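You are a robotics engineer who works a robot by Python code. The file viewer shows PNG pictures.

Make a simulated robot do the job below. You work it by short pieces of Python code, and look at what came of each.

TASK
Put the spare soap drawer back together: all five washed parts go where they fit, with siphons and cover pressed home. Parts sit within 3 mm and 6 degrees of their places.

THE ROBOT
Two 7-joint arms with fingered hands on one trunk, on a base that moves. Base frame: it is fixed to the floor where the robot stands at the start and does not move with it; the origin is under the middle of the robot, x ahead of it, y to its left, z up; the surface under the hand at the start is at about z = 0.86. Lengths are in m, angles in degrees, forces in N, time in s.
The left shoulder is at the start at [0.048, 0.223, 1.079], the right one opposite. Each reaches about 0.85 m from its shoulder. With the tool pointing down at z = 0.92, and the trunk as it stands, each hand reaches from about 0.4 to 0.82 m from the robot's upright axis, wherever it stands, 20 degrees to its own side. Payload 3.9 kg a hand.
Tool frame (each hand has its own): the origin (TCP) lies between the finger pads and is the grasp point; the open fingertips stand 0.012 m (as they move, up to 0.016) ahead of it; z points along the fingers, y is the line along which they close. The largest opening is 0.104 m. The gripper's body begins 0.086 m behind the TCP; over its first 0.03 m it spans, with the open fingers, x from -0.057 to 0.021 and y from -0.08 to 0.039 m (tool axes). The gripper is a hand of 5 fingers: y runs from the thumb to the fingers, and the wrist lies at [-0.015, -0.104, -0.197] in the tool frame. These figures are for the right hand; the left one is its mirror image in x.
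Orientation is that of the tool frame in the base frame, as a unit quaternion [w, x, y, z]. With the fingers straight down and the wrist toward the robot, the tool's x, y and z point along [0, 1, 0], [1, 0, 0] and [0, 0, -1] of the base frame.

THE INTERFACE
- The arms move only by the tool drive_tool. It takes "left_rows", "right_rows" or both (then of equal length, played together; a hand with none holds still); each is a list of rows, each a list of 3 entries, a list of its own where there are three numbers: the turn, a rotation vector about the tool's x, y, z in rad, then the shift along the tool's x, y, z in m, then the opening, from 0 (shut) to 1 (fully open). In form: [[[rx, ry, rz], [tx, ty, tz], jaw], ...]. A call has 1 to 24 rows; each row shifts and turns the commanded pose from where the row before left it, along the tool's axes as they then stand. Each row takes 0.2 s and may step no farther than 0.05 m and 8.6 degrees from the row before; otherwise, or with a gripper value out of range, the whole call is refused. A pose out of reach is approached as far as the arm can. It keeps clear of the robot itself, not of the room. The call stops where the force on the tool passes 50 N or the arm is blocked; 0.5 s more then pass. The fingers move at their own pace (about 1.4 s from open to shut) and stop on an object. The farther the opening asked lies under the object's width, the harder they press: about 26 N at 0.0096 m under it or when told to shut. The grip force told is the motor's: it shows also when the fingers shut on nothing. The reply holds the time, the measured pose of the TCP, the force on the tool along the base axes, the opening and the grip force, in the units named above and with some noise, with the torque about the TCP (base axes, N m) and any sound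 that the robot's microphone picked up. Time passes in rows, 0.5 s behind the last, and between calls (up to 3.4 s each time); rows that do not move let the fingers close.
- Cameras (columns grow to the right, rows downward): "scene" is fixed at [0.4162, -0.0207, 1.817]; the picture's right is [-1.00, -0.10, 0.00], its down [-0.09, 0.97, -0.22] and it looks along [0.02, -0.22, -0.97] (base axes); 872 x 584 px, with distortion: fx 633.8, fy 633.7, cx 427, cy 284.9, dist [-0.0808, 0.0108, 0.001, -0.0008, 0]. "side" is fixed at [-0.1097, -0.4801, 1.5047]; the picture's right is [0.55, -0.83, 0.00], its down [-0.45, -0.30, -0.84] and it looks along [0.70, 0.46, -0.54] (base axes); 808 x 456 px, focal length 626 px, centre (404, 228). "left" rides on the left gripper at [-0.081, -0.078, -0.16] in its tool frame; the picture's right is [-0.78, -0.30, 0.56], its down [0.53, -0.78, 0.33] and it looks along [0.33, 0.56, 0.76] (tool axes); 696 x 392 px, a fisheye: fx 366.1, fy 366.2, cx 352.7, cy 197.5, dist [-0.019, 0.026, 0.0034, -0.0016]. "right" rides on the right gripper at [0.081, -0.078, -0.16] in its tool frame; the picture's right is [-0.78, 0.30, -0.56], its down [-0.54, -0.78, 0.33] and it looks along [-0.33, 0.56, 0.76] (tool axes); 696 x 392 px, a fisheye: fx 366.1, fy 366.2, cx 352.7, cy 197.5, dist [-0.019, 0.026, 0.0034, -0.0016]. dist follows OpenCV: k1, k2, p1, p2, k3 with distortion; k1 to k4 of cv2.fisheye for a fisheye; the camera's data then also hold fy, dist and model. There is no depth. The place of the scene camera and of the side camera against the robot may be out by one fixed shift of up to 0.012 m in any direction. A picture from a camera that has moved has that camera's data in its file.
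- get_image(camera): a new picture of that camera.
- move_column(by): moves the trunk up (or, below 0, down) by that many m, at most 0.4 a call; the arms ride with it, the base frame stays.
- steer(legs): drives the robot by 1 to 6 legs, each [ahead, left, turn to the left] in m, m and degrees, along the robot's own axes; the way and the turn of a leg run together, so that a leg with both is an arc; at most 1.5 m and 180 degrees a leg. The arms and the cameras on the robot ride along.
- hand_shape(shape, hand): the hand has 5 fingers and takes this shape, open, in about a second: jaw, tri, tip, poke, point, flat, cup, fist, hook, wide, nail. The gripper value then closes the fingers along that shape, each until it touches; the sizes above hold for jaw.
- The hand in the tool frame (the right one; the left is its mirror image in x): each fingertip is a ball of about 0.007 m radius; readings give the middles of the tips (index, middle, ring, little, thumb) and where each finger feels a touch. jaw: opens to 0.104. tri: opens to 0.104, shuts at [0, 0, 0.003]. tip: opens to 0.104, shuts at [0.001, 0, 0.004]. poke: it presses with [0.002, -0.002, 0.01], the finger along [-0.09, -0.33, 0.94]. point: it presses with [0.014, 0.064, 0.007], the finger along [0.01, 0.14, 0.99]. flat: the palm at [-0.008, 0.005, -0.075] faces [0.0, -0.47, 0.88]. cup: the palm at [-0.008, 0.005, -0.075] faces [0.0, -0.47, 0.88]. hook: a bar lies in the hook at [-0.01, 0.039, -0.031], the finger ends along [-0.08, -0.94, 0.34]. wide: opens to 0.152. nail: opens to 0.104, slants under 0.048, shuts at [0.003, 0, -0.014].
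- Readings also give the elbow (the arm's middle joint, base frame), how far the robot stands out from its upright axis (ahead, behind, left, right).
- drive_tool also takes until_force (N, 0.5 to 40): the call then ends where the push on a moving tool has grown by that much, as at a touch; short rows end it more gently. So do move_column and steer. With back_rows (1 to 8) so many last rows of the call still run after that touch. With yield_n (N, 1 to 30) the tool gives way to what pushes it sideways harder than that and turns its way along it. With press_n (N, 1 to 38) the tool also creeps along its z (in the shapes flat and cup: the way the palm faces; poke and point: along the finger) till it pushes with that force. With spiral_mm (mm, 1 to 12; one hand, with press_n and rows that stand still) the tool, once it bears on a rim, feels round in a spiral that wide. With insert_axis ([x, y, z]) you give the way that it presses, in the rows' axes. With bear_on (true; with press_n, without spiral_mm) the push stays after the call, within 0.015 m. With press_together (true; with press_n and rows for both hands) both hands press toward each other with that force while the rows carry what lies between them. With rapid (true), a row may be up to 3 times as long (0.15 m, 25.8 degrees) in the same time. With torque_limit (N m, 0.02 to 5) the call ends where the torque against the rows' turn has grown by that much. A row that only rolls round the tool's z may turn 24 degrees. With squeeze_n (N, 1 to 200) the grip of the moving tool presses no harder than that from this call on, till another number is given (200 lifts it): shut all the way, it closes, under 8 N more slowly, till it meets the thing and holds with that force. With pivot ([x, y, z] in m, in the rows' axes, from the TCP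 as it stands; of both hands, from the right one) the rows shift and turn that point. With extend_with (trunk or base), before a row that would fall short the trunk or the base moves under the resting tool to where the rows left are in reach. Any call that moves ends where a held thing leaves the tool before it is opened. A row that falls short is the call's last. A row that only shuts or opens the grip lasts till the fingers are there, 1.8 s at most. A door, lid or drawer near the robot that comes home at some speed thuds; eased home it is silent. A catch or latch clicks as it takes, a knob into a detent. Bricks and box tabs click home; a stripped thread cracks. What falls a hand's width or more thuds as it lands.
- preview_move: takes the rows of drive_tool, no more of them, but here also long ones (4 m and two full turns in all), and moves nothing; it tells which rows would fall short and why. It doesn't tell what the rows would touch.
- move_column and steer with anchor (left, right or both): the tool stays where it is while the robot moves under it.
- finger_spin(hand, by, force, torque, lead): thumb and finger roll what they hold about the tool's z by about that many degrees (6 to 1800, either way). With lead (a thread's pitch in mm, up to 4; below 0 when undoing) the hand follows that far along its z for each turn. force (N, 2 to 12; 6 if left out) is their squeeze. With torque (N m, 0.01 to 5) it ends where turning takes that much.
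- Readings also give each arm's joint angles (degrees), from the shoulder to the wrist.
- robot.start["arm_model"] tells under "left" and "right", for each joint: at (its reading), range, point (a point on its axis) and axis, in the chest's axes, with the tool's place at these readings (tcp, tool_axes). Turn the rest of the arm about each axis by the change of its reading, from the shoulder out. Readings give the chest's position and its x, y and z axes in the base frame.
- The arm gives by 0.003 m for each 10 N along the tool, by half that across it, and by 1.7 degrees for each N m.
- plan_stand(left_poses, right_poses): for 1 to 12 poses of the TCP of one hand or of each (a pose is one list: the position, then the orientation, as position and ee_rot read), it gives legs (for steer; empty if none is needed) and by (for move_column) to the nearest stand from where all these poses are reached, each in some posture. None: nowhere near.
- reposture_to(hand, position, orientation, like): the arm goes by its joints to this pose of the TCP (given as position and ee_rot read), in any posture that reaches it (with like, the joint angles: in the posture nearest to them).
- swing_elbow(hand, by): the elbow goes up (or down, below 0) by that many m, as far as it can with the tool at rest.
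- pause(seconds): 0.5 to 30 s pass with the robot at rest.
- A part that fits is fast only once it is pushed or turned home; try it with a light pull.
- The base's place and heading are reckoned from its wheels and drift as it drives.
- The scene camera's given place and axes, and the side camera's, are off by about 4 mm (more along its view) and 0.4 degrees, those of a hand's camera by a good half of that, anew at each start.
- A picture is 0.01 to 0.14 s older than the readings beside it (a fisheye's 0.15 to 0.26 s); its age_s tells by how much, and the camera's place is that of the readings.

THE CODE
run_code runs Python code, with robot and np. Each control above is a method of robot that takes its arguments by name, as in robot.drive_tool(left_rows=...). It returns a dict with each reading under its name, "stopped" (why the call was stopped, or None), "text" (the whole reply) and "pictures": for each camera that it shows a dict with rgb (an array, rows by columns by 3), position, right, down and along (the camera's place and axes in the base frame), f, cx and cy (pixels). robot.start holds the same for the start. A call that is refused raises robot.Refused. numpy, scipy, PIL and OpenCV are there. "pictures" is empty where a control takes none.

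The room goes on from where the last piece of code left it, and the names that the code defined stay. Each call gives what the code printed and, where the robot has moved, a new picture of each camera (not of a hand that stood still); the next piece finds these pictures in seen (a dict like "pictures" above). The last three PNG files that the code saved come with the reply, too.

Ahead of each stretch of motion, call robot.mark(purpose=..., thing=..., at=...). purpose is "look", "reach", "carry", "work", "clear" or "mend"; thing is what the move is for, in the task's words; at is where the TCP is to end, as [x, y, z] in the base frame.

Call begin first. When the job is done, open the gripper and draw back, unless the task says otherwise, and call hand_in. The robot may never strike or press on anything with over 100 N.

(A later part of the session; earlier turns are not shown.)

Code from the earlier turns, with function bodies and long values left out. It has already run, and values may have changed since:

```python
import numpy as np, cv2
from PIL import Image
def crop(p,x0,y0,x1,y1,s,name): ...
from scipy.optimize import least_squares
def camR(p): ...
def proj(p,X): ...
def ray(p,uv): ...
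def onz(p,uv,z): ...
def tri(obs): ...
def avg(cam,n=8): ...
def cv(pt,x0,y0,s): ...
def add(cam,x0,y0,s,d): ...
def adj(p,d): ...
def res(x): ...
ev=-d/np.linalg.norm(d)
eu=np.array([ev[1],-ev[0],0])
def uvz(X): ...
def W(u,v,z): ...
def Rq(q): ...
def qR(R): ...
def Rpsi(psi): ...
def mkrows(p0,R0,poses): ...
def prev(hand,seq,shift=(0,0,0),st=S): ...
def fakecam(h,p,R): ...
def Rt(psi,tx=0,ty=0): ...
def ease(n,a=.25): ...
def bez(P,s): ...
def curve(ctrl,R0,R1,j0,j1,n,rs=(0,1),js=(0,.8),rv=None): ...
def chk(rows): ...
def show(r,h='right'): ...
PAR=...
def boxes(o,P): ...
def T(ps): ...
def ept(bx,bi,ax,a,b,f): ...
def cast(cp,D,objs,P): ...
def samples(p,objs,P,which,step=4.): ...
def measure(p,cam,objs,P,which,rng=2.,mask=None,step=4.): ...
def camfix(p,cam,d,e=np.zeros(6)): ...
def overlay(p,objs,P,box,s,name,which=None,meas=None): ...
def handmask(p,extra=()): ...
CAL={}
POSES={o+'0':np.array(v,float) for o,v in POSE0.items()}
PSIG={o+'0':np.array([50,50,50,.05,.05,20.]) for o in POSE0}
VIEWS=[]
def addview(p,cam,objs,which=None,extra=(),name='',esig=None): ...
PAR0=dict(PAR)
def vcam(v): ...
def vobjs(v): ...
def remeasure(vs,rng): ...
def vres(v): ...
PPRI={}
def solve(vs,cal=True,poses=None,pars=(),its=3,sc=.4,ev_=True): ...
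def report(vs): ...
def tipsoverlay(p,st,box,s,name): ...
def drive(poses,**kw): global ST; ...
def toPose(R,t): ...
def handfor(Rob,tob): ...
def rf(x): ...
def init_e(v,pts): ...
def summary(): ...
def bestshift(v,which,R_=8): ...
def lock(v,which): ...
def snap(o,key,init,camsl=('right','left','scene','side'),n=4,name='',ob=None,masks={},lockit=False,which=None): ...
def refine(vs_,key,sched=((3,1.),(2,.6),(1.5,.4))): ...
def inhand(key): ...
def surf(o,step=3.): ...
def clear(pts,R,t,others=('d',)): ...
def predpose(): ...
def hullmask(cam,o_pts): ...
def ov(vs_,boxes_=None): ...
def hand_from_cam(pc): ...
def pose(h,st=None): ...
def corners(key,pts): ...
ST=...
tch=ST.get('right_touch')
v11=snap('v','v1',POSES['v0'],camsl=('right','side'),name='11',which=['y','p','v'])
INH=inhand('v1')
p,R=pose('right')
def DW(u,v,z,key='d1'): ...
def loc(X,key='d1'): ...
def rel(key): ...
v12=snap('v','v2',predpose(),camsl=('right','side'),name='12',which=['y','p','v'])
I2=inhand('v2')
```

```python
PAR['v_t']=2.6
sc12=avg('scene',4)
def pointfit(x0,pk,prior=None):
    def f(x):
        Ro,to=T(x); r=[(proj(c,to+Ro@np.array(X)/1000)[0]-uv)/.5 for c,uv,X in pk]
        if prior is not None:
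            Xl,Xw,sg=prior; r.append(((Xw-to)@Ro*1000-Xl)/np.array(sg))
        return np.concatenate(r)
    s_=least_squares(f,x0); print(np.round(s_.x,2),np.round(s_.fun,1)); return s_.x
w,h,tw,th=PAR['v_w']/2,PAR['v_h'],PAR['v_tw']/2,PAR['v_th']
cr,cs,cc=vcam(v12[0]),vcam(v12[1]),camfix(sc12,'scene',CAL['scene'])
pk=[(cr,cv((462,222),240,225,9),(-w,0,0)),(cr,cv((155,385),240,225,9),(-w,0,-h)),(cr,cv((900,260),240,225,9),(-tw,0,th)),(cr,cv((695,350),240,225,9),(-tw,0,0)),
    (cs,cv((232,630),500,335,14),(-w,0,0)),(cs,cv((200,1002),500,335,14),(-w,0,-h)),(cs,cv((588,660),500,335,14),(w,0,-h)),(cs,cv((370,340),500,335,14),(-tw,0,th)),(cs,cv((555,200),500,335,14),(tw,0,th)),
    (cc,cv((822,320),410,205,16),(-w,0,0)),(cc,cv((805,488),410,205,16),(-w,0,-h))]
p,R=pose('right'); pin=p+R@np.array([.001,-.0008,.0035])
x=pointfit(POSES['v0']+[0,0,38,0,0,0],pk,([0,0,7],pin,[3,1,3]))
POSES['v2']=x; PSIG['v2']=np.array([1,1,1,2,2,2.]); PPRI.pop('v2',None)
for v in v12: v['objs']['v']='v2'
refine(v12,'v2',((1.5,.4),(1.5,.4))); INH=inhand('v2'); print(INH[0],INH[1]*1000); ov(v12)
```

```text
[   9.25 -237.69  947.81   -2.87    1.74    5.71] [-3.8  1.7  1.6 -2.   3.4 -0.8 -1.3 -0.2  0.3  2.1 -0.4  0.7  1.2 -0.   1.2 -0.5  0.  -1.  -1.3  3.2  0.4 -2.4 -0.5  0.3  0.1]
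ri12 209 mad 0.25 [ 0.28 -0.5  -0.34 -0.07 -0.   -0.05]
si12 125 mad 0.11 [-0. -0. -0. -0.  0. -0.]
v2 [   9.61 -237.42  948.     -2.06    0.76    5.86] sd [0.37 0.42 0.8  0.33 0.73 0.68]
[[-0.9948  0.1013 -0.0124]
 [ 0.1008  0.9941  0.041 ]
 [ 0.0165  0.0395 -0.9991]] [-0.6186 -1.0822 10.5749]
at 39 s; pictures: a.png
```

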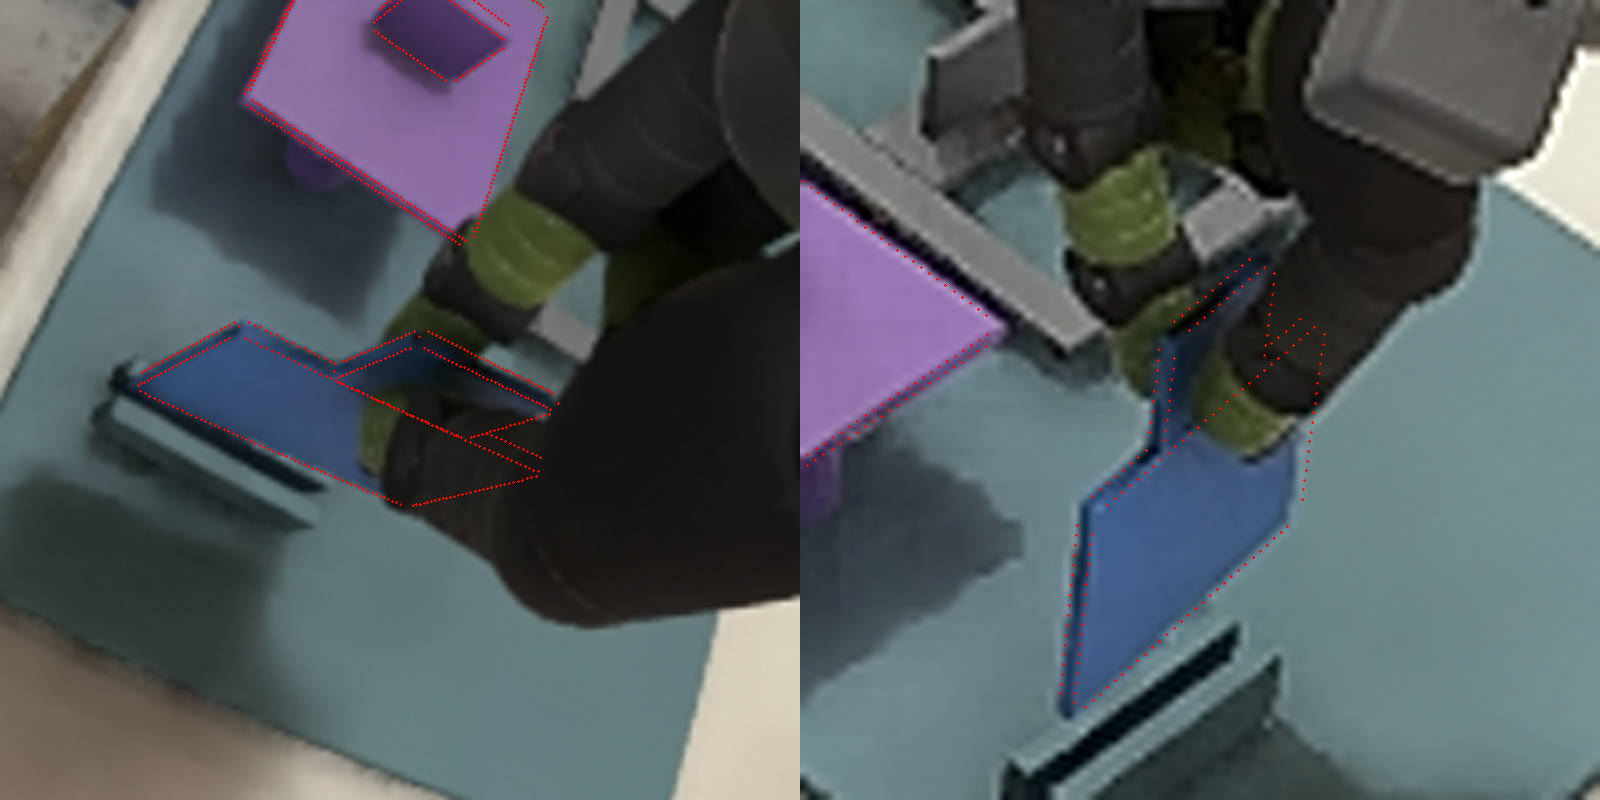

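```python
Rd=T(POSES['d1'])[0]; p,R=pose('right')
g,Rg=handfor(Rd,DW(PAR['d_m']/2,PAR['d_s'],PAR['v_h']+7)); print(uvz(g))
path=curve([p,p+[0,0,.05],p+[0,0,.06]+ev*.05,g+[0,0,.03]-ev*.06,g+[0,0,.025],g],R,Rg,0,0,15,rs=(0.05,.8))
SV=surf('v'); print([clear(SV,Q@INH[0],q+Q@INH[1],('d','y','p')) for q,Q,_ in path],chk(mkrows(p,R,path)))
robot.mark(purpose='carry',thing='divider',at=(g-[0,0,.054]).tolist()); drive(path)
v13=snap('v','v3',predpose(),name='13'); PSIG['v3']=np.array([2,2,2,3,3,3.]); print(POSES['v3'])
refine(v13,'v3',((3,1.),(2,.6),(1.5,.4))); rel('v3'); I2=inhand('v3'); print(I2[0],I2[1]*1000); ov(v13)
```

```text
[[ 31.8  66.6 977. ]]
[56.3, 54.8, 48.3, 43.8, 30.1, 28.8, 43.4, 35.3, 27.0, 36.8, 31.9, 27.8, 22.0, 14.2, 7.0] (np.float64(0.027311514024081652), np.float64(0.6904422971847982))
t 43.3 stopped None
right uvz [ 32.5  64.8 975.5] psi 66.48 z axis [ 0.0296  0.0245 -0.9993] F [0.4, 0.5, -0.4] T [0.0, 0.03, 0.0] w 0.0013 grip 5.4
 tips [[0.0018, 0.0058, 0.0045], [-0.0075, -0.002, -0.0588], [-0.0247, -0.0035, -0.065], [-0.0368, -0.0047, -0.0703], [0.0, -0.0072, 0.002]] 
 joints [94.7, 30.0, -70.0, 90.7, 91.3, -69.7, -7.0] chest [0.0084, 0.0019, 1.0855] base [-0.0008, 0.0001, -0.1]
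 > right_touch: [[0.0023, 0.0012, 0.0034], -, -, -, [0.0013, -0.0021, 0.0028]]
 > right joints allow a turn about the tool's z of: [190.0, -90.0]
[ 32.8752  64.5928 965.9405  -0.4774  -0.1448  -0.0032]
ri13 345 mad 0.22 [-0.21  0.21 -0.74  0.01  0.08 -0.05]
le13 284 mad 0.24 [ 0.11  0.16  0.27 -0.05 -0.05  0.05]
sc13 268 mad 0.07 [-0. -0. -0. -0.  0. -0.]
si13 217 mad 0.10 [ 0. -0. -0. -0.  0. -0.]
v3 [ 32.07  65.15 965.17  -1.33  -0.57  -0.46] sd [0.28 0.25 0.43 0.24 0.65 0.5 ]
v3 in drawer frame [31.07 63.97 47.37] 
 [[ 0.9999  0.006  -0.0102]
 [-0.0058  0.9997  0.0229]
 [ 0.0103 -0.0229  0.9997]]
[[-0.9956  0.0935 -0.0037]
 [ 0.0931  0.9941  0.0551]
 [ 0.0088  0.0545 -0.9985]] [ 0.2462 -0.637  11.3466]
at 43 s; pictures: scene, right, side, a.png
```

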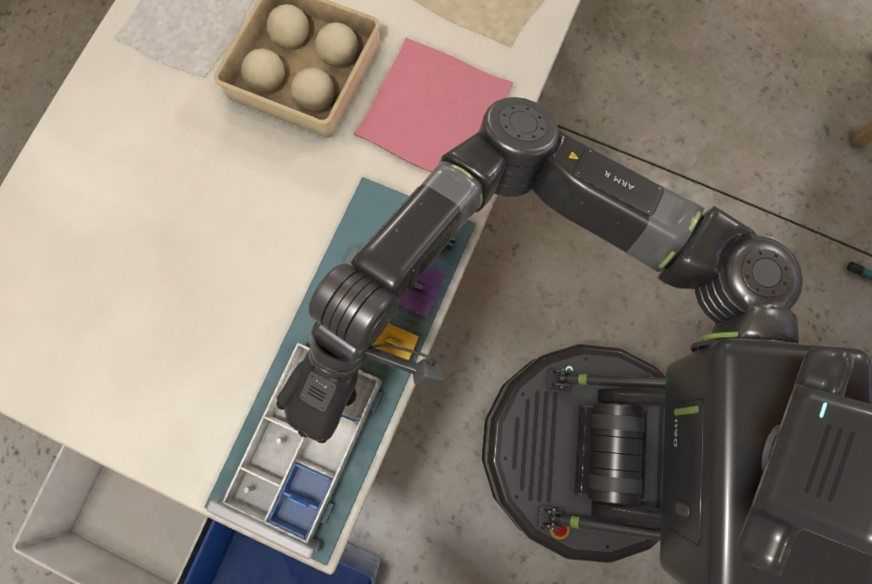

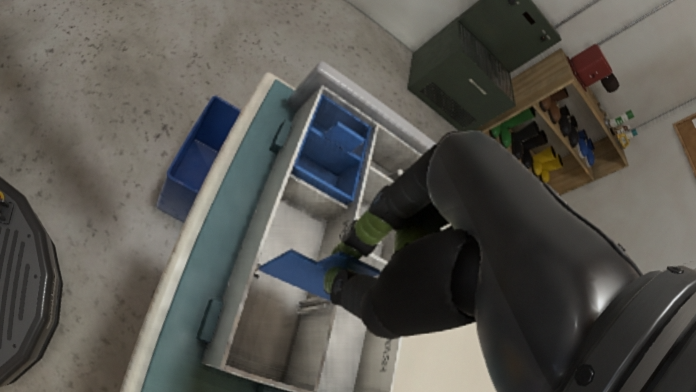

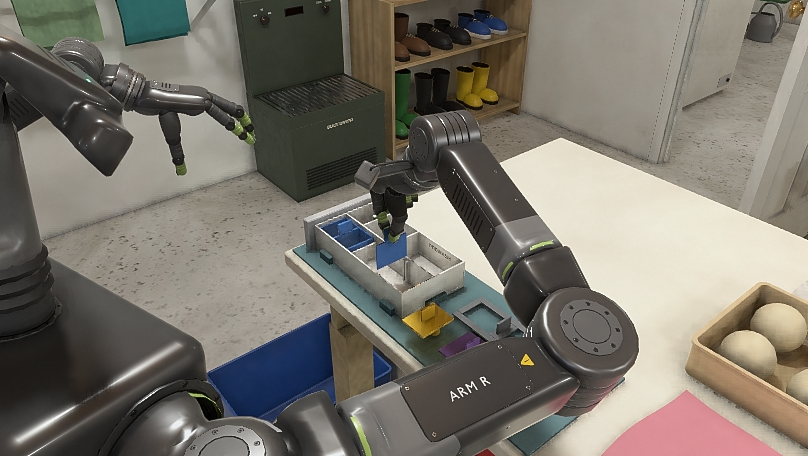

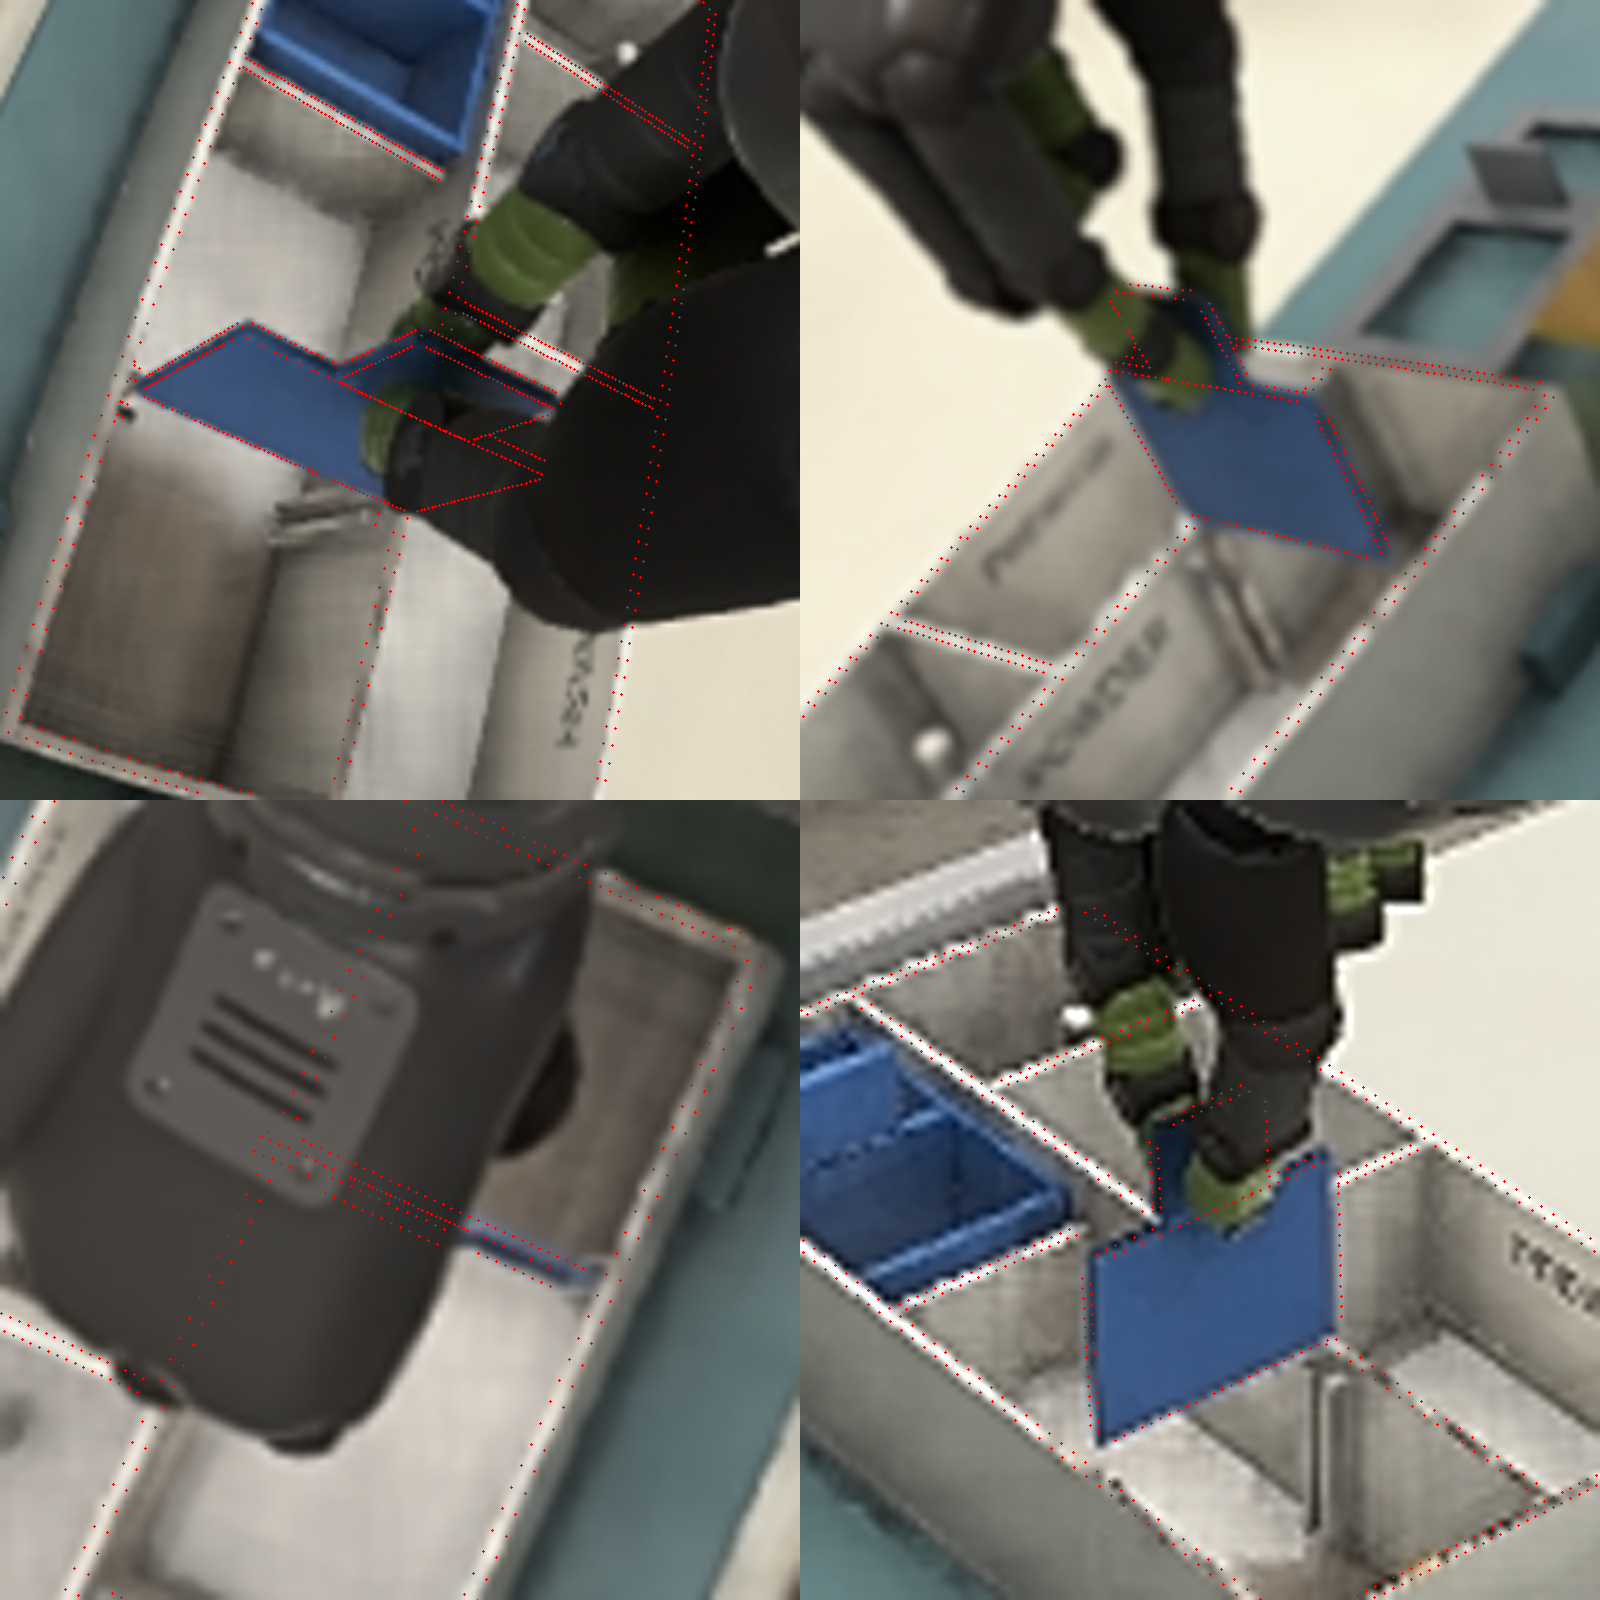

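```python
for _ in range(2):
    sd=solve(v13,cal=False,poses=['v3'],pars=['v_w','v_h','v_tw','v_th'],sc=.4); remeasure(v13,1.5)
print({k:round(PAR[k],2) for k in PAR if k[0]=='v'}); rel('v3')
w,h=PAR['v_w']/2,PAR['v_h']; corners('v3',[(-w,0,-h),(w,0,-h),(-w,0,0),(w,0,0)])
def drawribs(v,s,hw):
    p=vcam(v); key=v['objs']['d']; c=proj(p,DW(31,65,-15,key))[0]; x0,y0=int(c[0]-hw),int(c[1]-hw)
    im=cv2.resize(np.ascontiguousarray(p['rgb'][y0:y0+2*hw,x0:x0+2*hw]),(800,800),interpolation=cv2.INTER_CUBIC); s=400/hw
    for bx in boxes('d',PAR)[0][8:12]:
        pts=[DW(bx[a],bx[2+b],bx[5],key) for a,b in[(0,0),(1,0),(1,1),(0,1)]]
        q=((proj(p,pts)-[x0,y0]+.5)*s-.5).round().astype(np.int32); cv2.polylines(im,[q],True,(255,0,0),1)
        if bx[0]>30:
            for b in (0,1):
                q=((proj(p,[DW(bx[0],bx[2+b],-4,key),DW(bx[0],bx[2+b],-47,key)])-[x0,y0]+.5)*s-.5).round().astype(np.int32); cv2.polylines(im,[q],False,(255,255,0),1)
    return im
VN={v['name']:v for v in VIEWS}
Image.fromarray(np.vstack([np.hstack([drawribs(VN['ri13'],0,55),drawribs(VN['sc10'],0,26)]),np.hstack([drawribs(VN['si10'],0,26),drawribs(VN['l0'],0,32)])])).save('a.png')
```

```text
{'v_w': np.float64(57.84), 'v_h': np.float64(42.24), 'v_t': 2.6, 'v_tw': np.float64(25.85), 'v_th': np.float64(22.32)}
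v3 in drawer frame [30.72 64.08 47.62] 
 [[ 1.     -0.0036  0.0039]
 [ 0.0035  0.9997  0.0222]
 [-0.004  -0.0222  0.9997]]
[[ 1.6 63.   5.5]
 [59.5 63.2  5.3]
 [ 1.8 64.  47.7]
 [59.6 64.2 47.5]]
at 43 s; pictures: a.png
```

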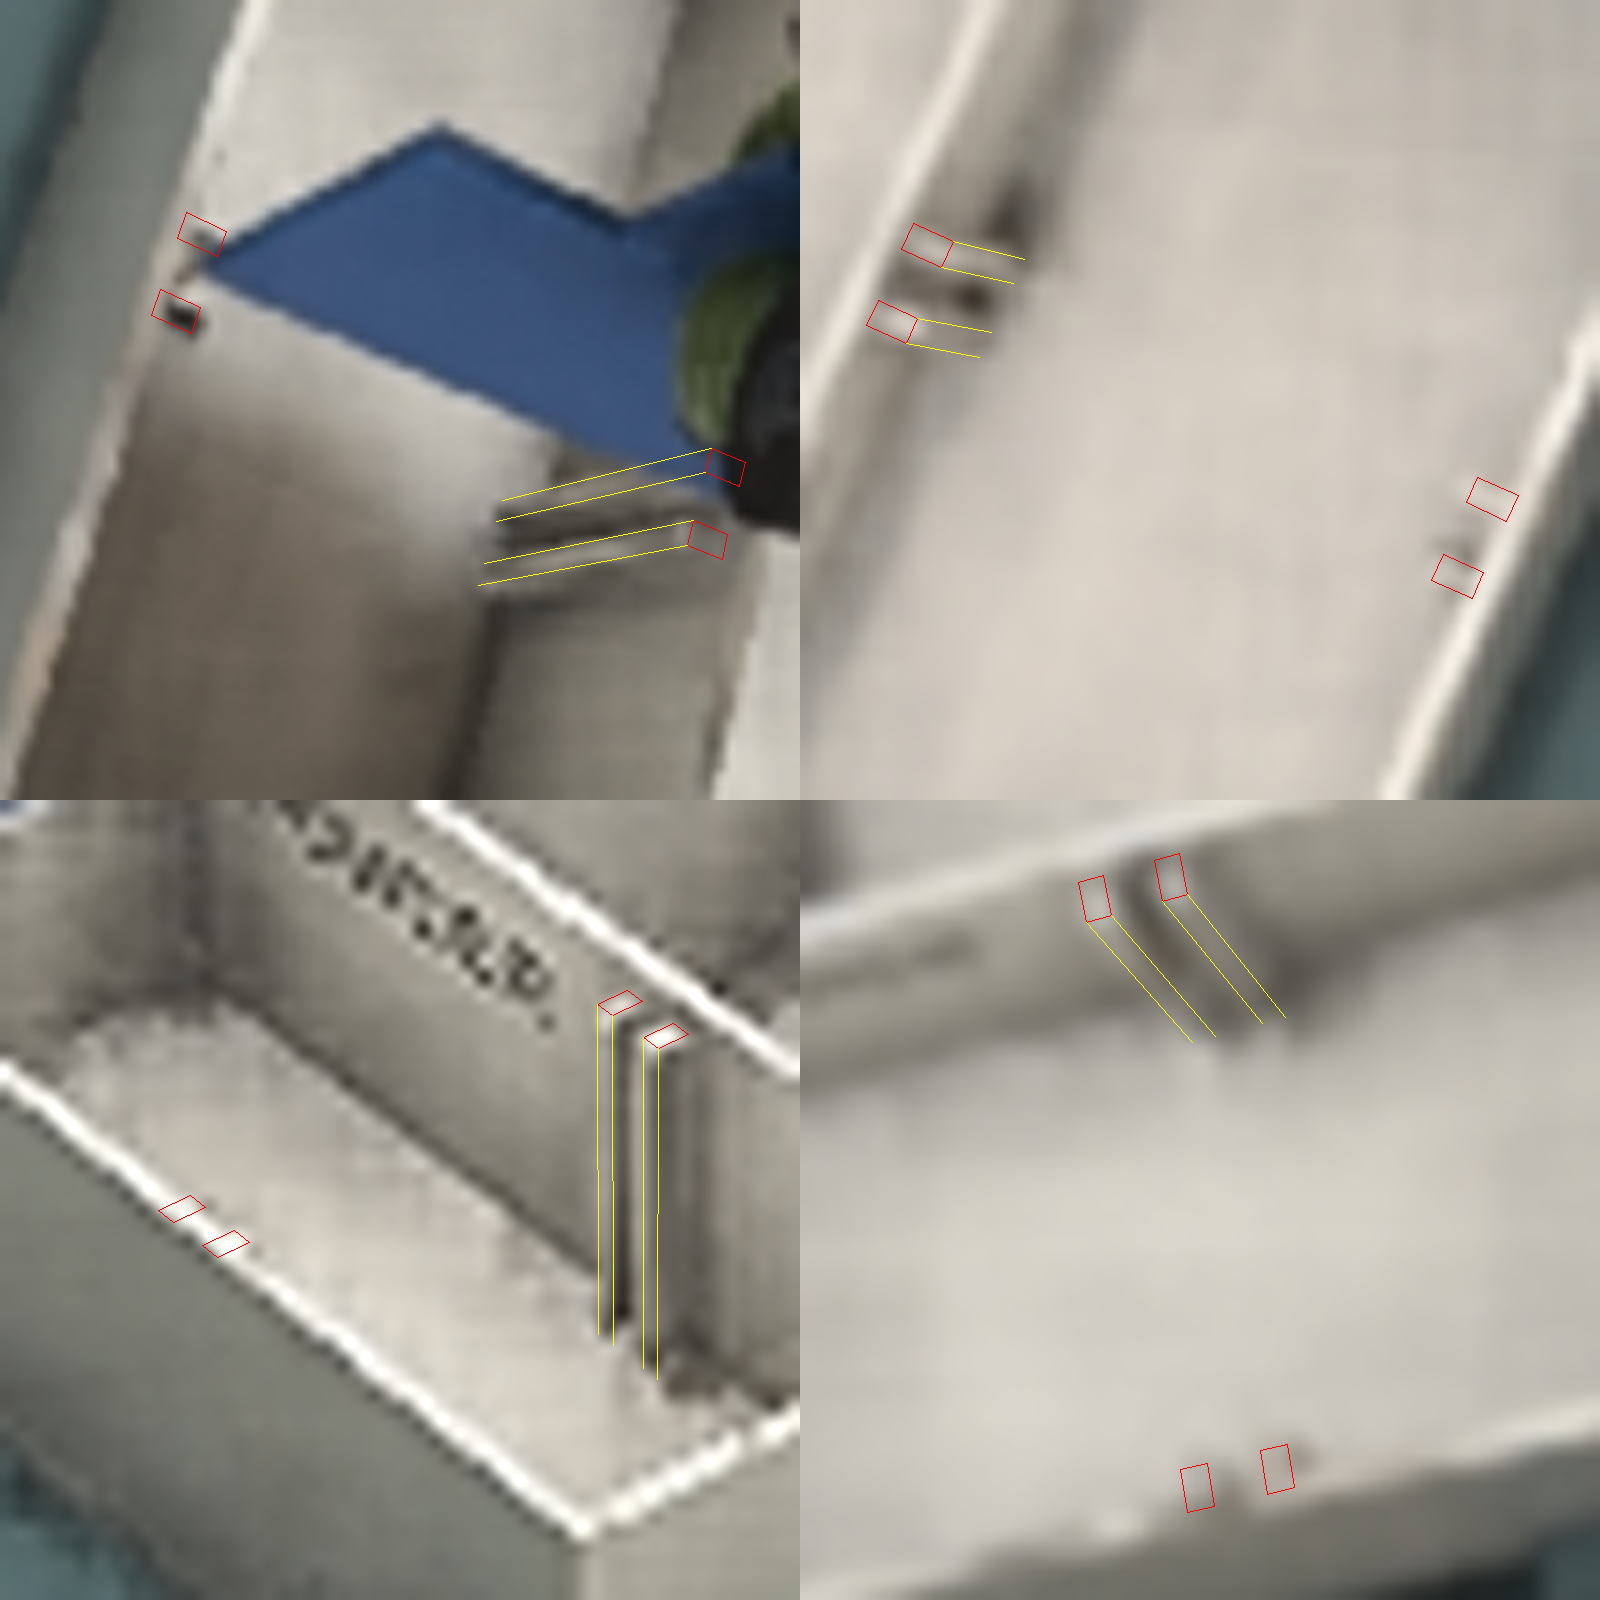

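```python
PAR['d_s']=64.6; PAR0['d_s']=64.6
for k in ['v_w','v_h','v_tw','v_th']: PAR0[k]=PAR[k]
INH=inhand('v3'); p,R=pose('right')
g,Rg=handfor(Rd,DW(PAR['d_m']/2,PAR['d_s'],PAR['v_h']+1.5)); print(uvz(p),uvz(g))
mid=g.copy(); mid[2]=(p[2]+g[2])/2
drive([(mid,Rg,0),(g,Rg,0)])
def look(o,key,name,camsl=('right','left','scene','side'),sig=(1.5,2),d=None):
    vs_=snap(o,key,predpose() if d is None else d,name=name,camsl=camsl); PSIG[key]=np.array([sig[0]]*3+[sig[1]]*3,float)
    refine(vs_,key,((2.5,.8),(1.5,.5),(1.5,.4))); rel(key); return vs_
v14=look('v','v4','14'); corners('v4',[(-w,0,-h),(w,0,-h)]); ov(v14)
```

```text
[[ 32.2  65.4 976.5]] [[ 32.9  65.7 972.7]]
t 44.0 stopped None
right uvz [ 31.4  65.1 971.8] psi 66.46 z axis [ 0.0384  0.0471 -0.9981] F [0.4, -0.3, -0.6] T [-0.01, -0.03, 0.02] w 0.0013 grip 6.1
 tips [[0.0018, 0.0058, 0.0045], [-0.0075, -0.002, -0.0588], [-0.0247, -0.0035, -0.065], [-0.0368, -0.0047, -0.0703], [0.0, -0.0072, 0.002]] 
 joints [93.7, 30.8, -69.7, 91.6, 91.0, -68.2, -7.2] chest [0.0084, 0.0019, 1.0855] base [-0.0008, 0.0001, -0.1]
 > right_touch: [[0.0025, 0.0013, 0.0036], -, -, -, [0.0008, -0.0022, 0.003]]
 > right joints allow a turn about the tool's z of: [200.0, -90.0]
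ri14 362 mad 0.19 [ 0.4  -0.48  0.54 -0.05 -0.06  0.  ]
le14 283 mad 0.23 [ 0.19  0.17  0.19 -0.03 -0.04  0.05]
sc14 279 mad 0.07 [-0. -0. -0. -0.  0. -0.]
si14 213 mad 0.10 [ 0. -0.  0.  0. -0. -0.]
v4 [ 32.36  65.   963.84   0.01   0.12   0.03] sd [0.26 0.22 0.39 0.23 0.61 0.43]
v4 in drawer frame [31.36 63.82 46.04] 
 [[ 1.     -0.0026  0.0018]
 [ 0.0026  1.     -0.0005]
 [-0.0018  0.0005  1.    ]]
[[ 2.4 63.8  3.8]
 [60.2 63.9  3.7]]
at 44 s; pictures: scene, right, side, a.png
```

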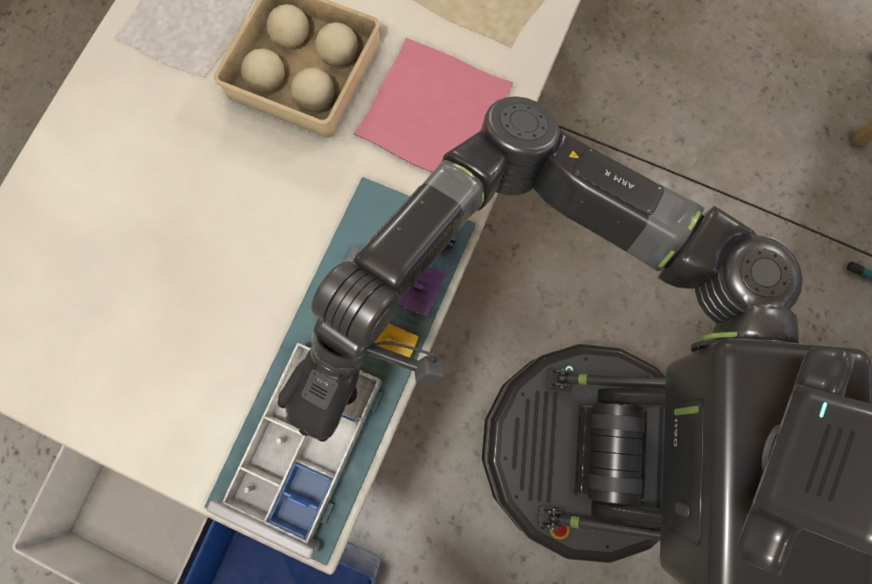

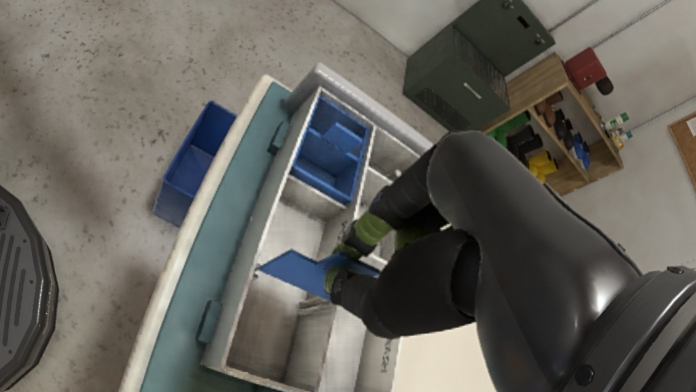

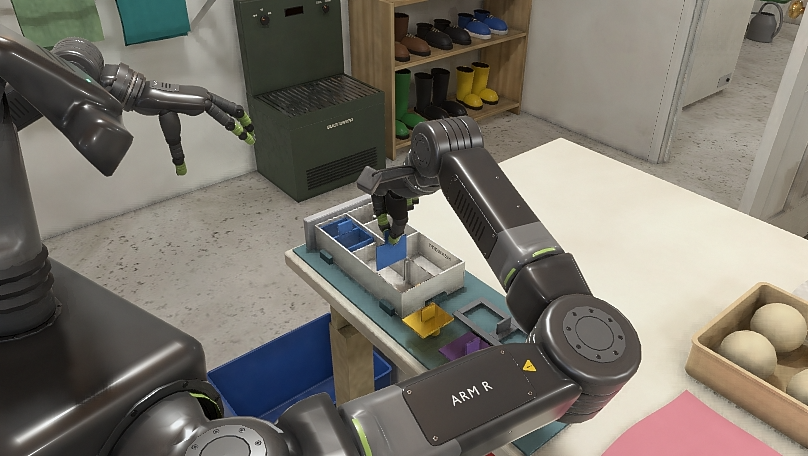

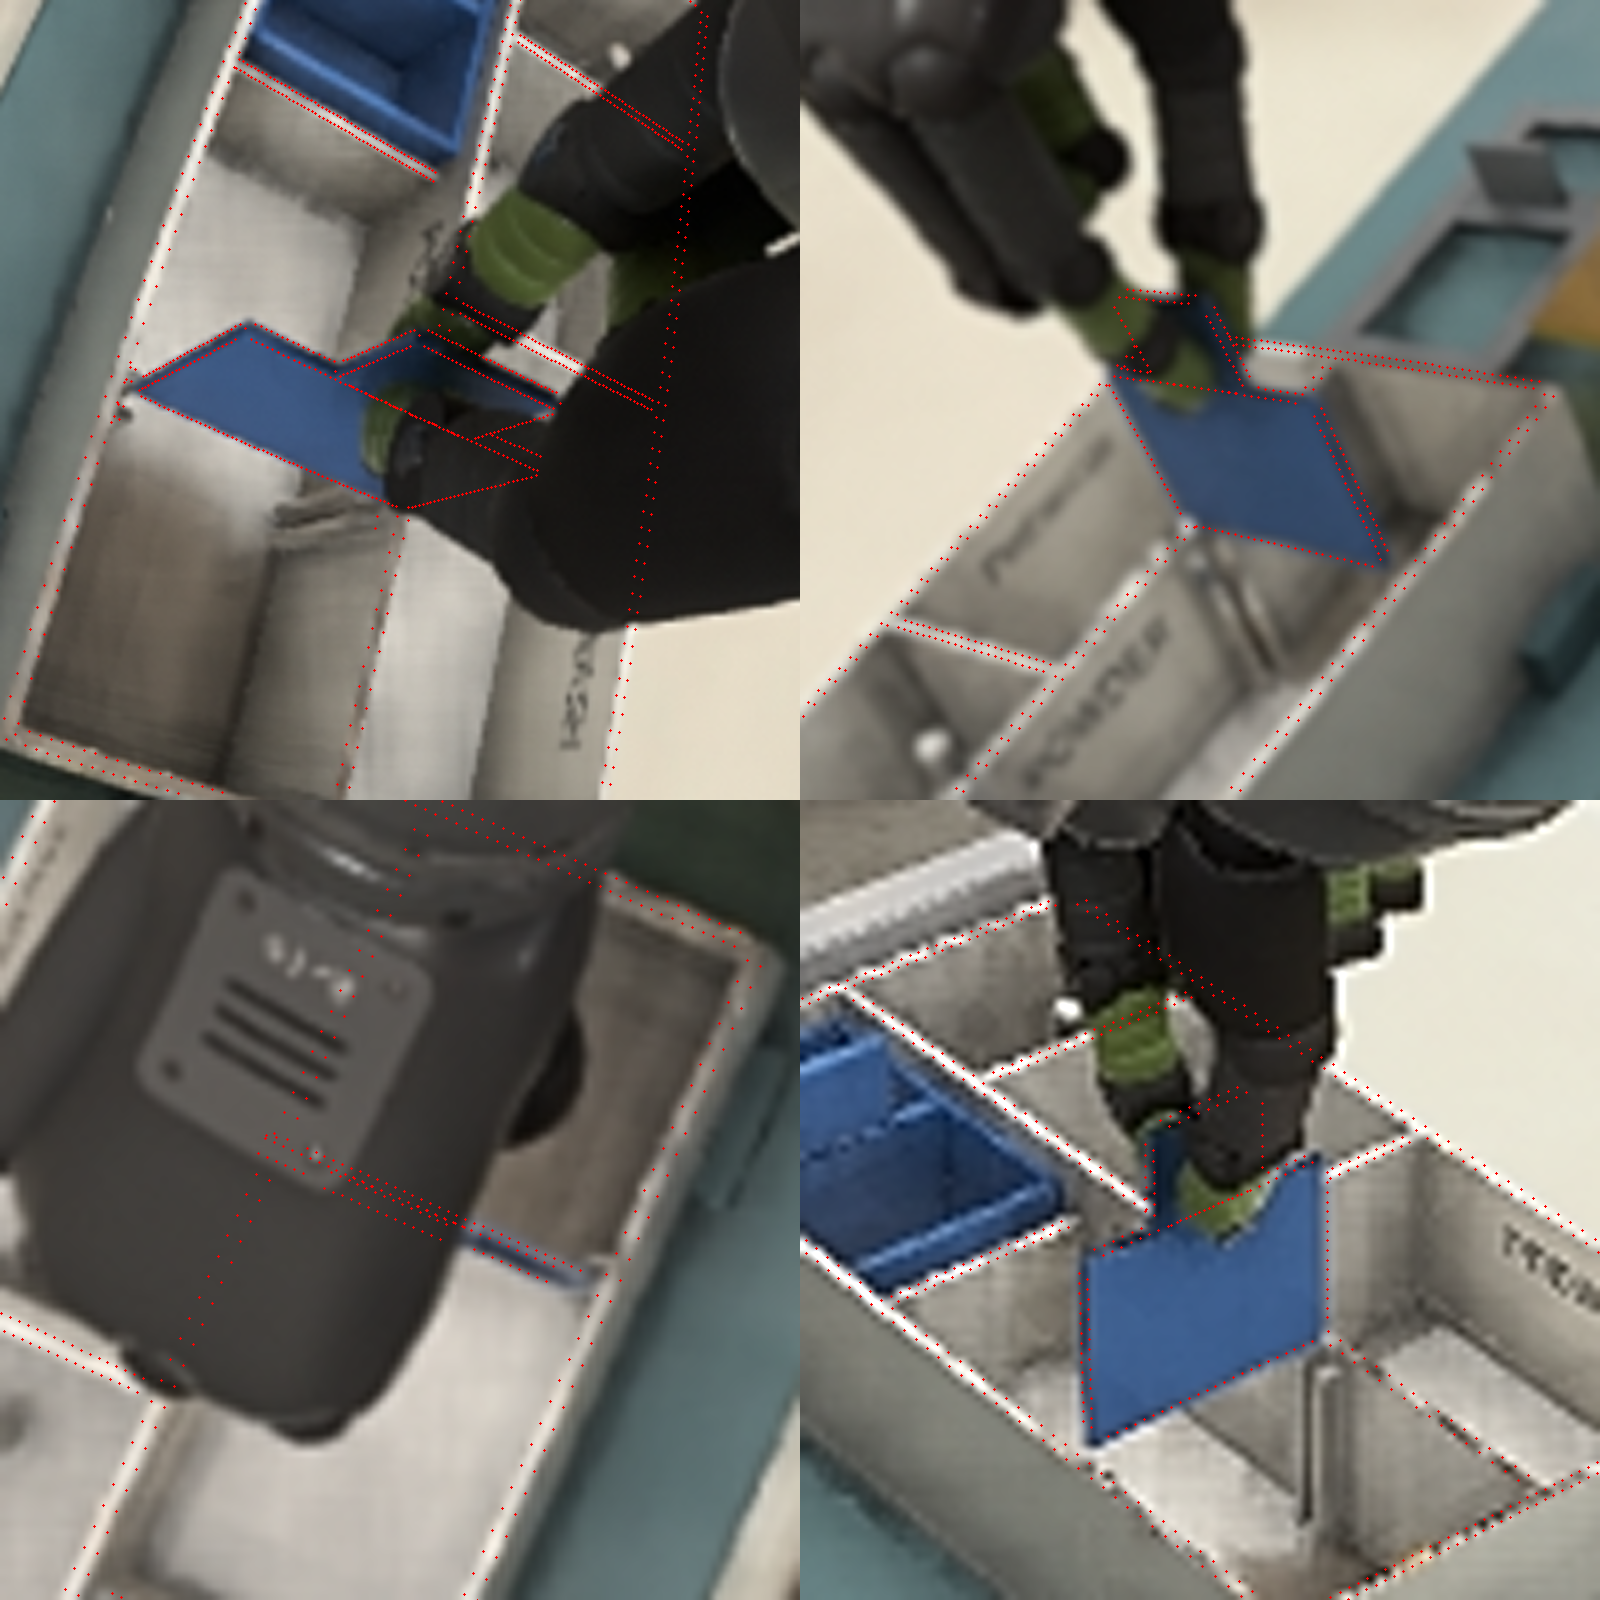

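```python
INH=inhand('v4'); p,R=pose('right')
g1=p+ev*.0009+eu*.0001-[0,0,.002]; g2=g1-[0,0,.051]
path=[(g1,R,0)]+[(g1+(g2-g1)*f,R,0) for f in [.04,.08,.13,.2,.3,.42,.54,.66,.78,.88,.94,1]]
robot.mark(purpose='carry',thing='divider',at=g2.tolist()); drive(path,until_force=3.5)
pp=predpose(); print(pp, 'bottom',pp[2]-PAR['v_h']-POSES['d1'][2])
```

```text
t 47.5 stopped stopped in row 13 (right hand): the force on the tool changed by as much as was asked; the commanded pose now lies on the row's line, as far along as the tool got
right uvz [ 32.1  66.9 924.5] psi 66.46 z axis [ 0.0384  0.0471 -0.9981] F [1.0, -1.0, 1.7] T [0.0, 0.04, 0.0] w 0.0003 grip 6.0
 tips [[0.0022, 0.0053, 0.0043], [-0.0075, -0.002, -0.0588], [-0.0247, -0.0035, -0.065], [-0.0368, -0.0047, -0.0703], [0.0015, -0.0083, 0.003]] 
 joints [88.6, 31.3, -71.1, 92.9, 87.2, -64.3, -7.8] chest [0.0082, 0.0019, 1.0855] base [-0.0008, 0.0001, -0.1]
 > right_touch: [[0.0026, 0.0017, 0.004], -, -, -, [0.002, -0.0031, 0.0037]]
 > right joints allow a turn about the tool's z of: [200.0, -110.0]
 > stopped in row 13 (right hand): the force on the tool changed by as much as was asked; the commanded pose now lies on the row's line, as far along as the tool got
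[ 33.3422  66.0361 917.2605   0.0414   0.1315   0.0788] bottom -42.813231291999045
at 47 s; pictures: scene, right, side
```

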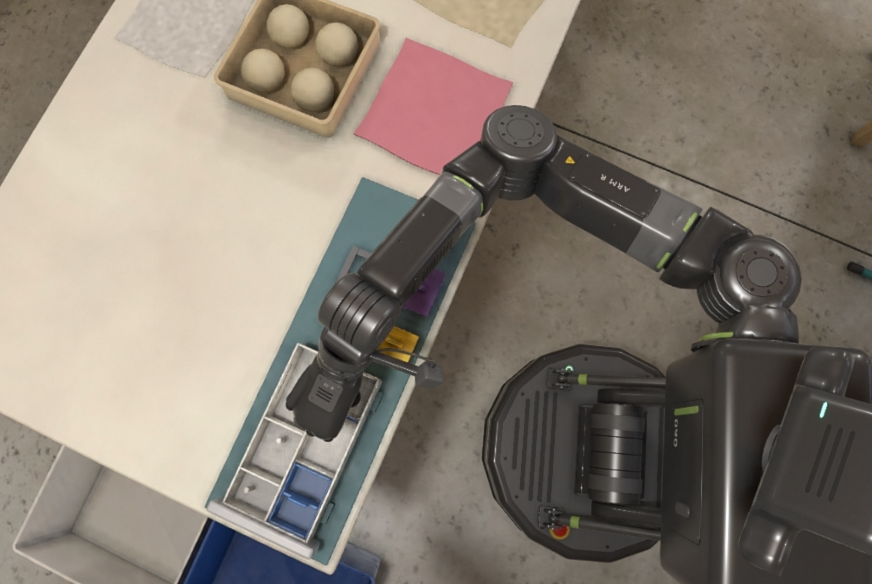

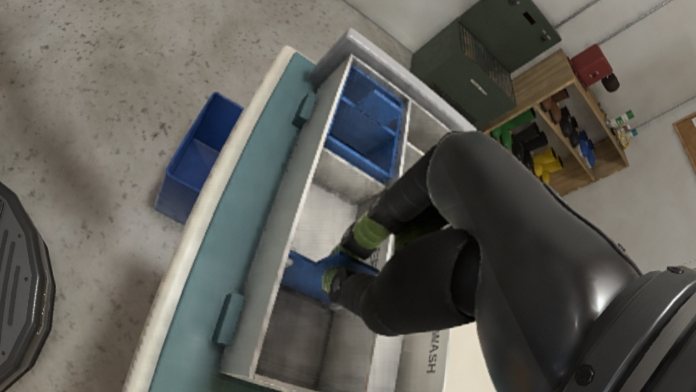

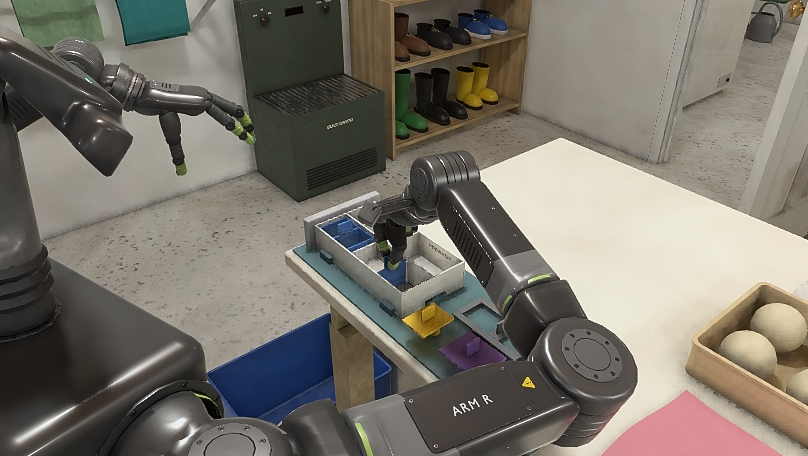

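```python
v15=look('v','v5','15',d=predpose()-[0,0,2,0,0,0]); corners('v5',[(-w,0,-h),(w,0,-h)]); ov(v15)
```

```text
ri15 286 mad 0.16 [-0.13 -0.02 -0.51 -0.04  0.06  0.01]
le15 234 mad 0.20 [ 0.16  0.2   0.23 -0.02 -0.05  0.05]
sc15 284 mad 0.07 [-0. -0. -0. -0.  0. -0.]
si15 167 mad 0.10 [ 0. -0. -0. -0. -0. -0.]
v5 [ 32.54  66.43 914.69  -0.68  -0.58  -0.09] sd [0.5  0.39 0.75 1.16 1.51 0.9 ]
v5 in drawer frame [31.55 65.27 -3.11] 
 [[ 0.9999 -0.0005 -0.0104]
 [ 0.0006  0.9999  0.0116]
 [ 0.0104 -0.0116  0.9999]]
[[  3.1  64.8 -45.7]
 [ 60.9  64.8 -45. ]]
at 47 s; pictures: a.png
```

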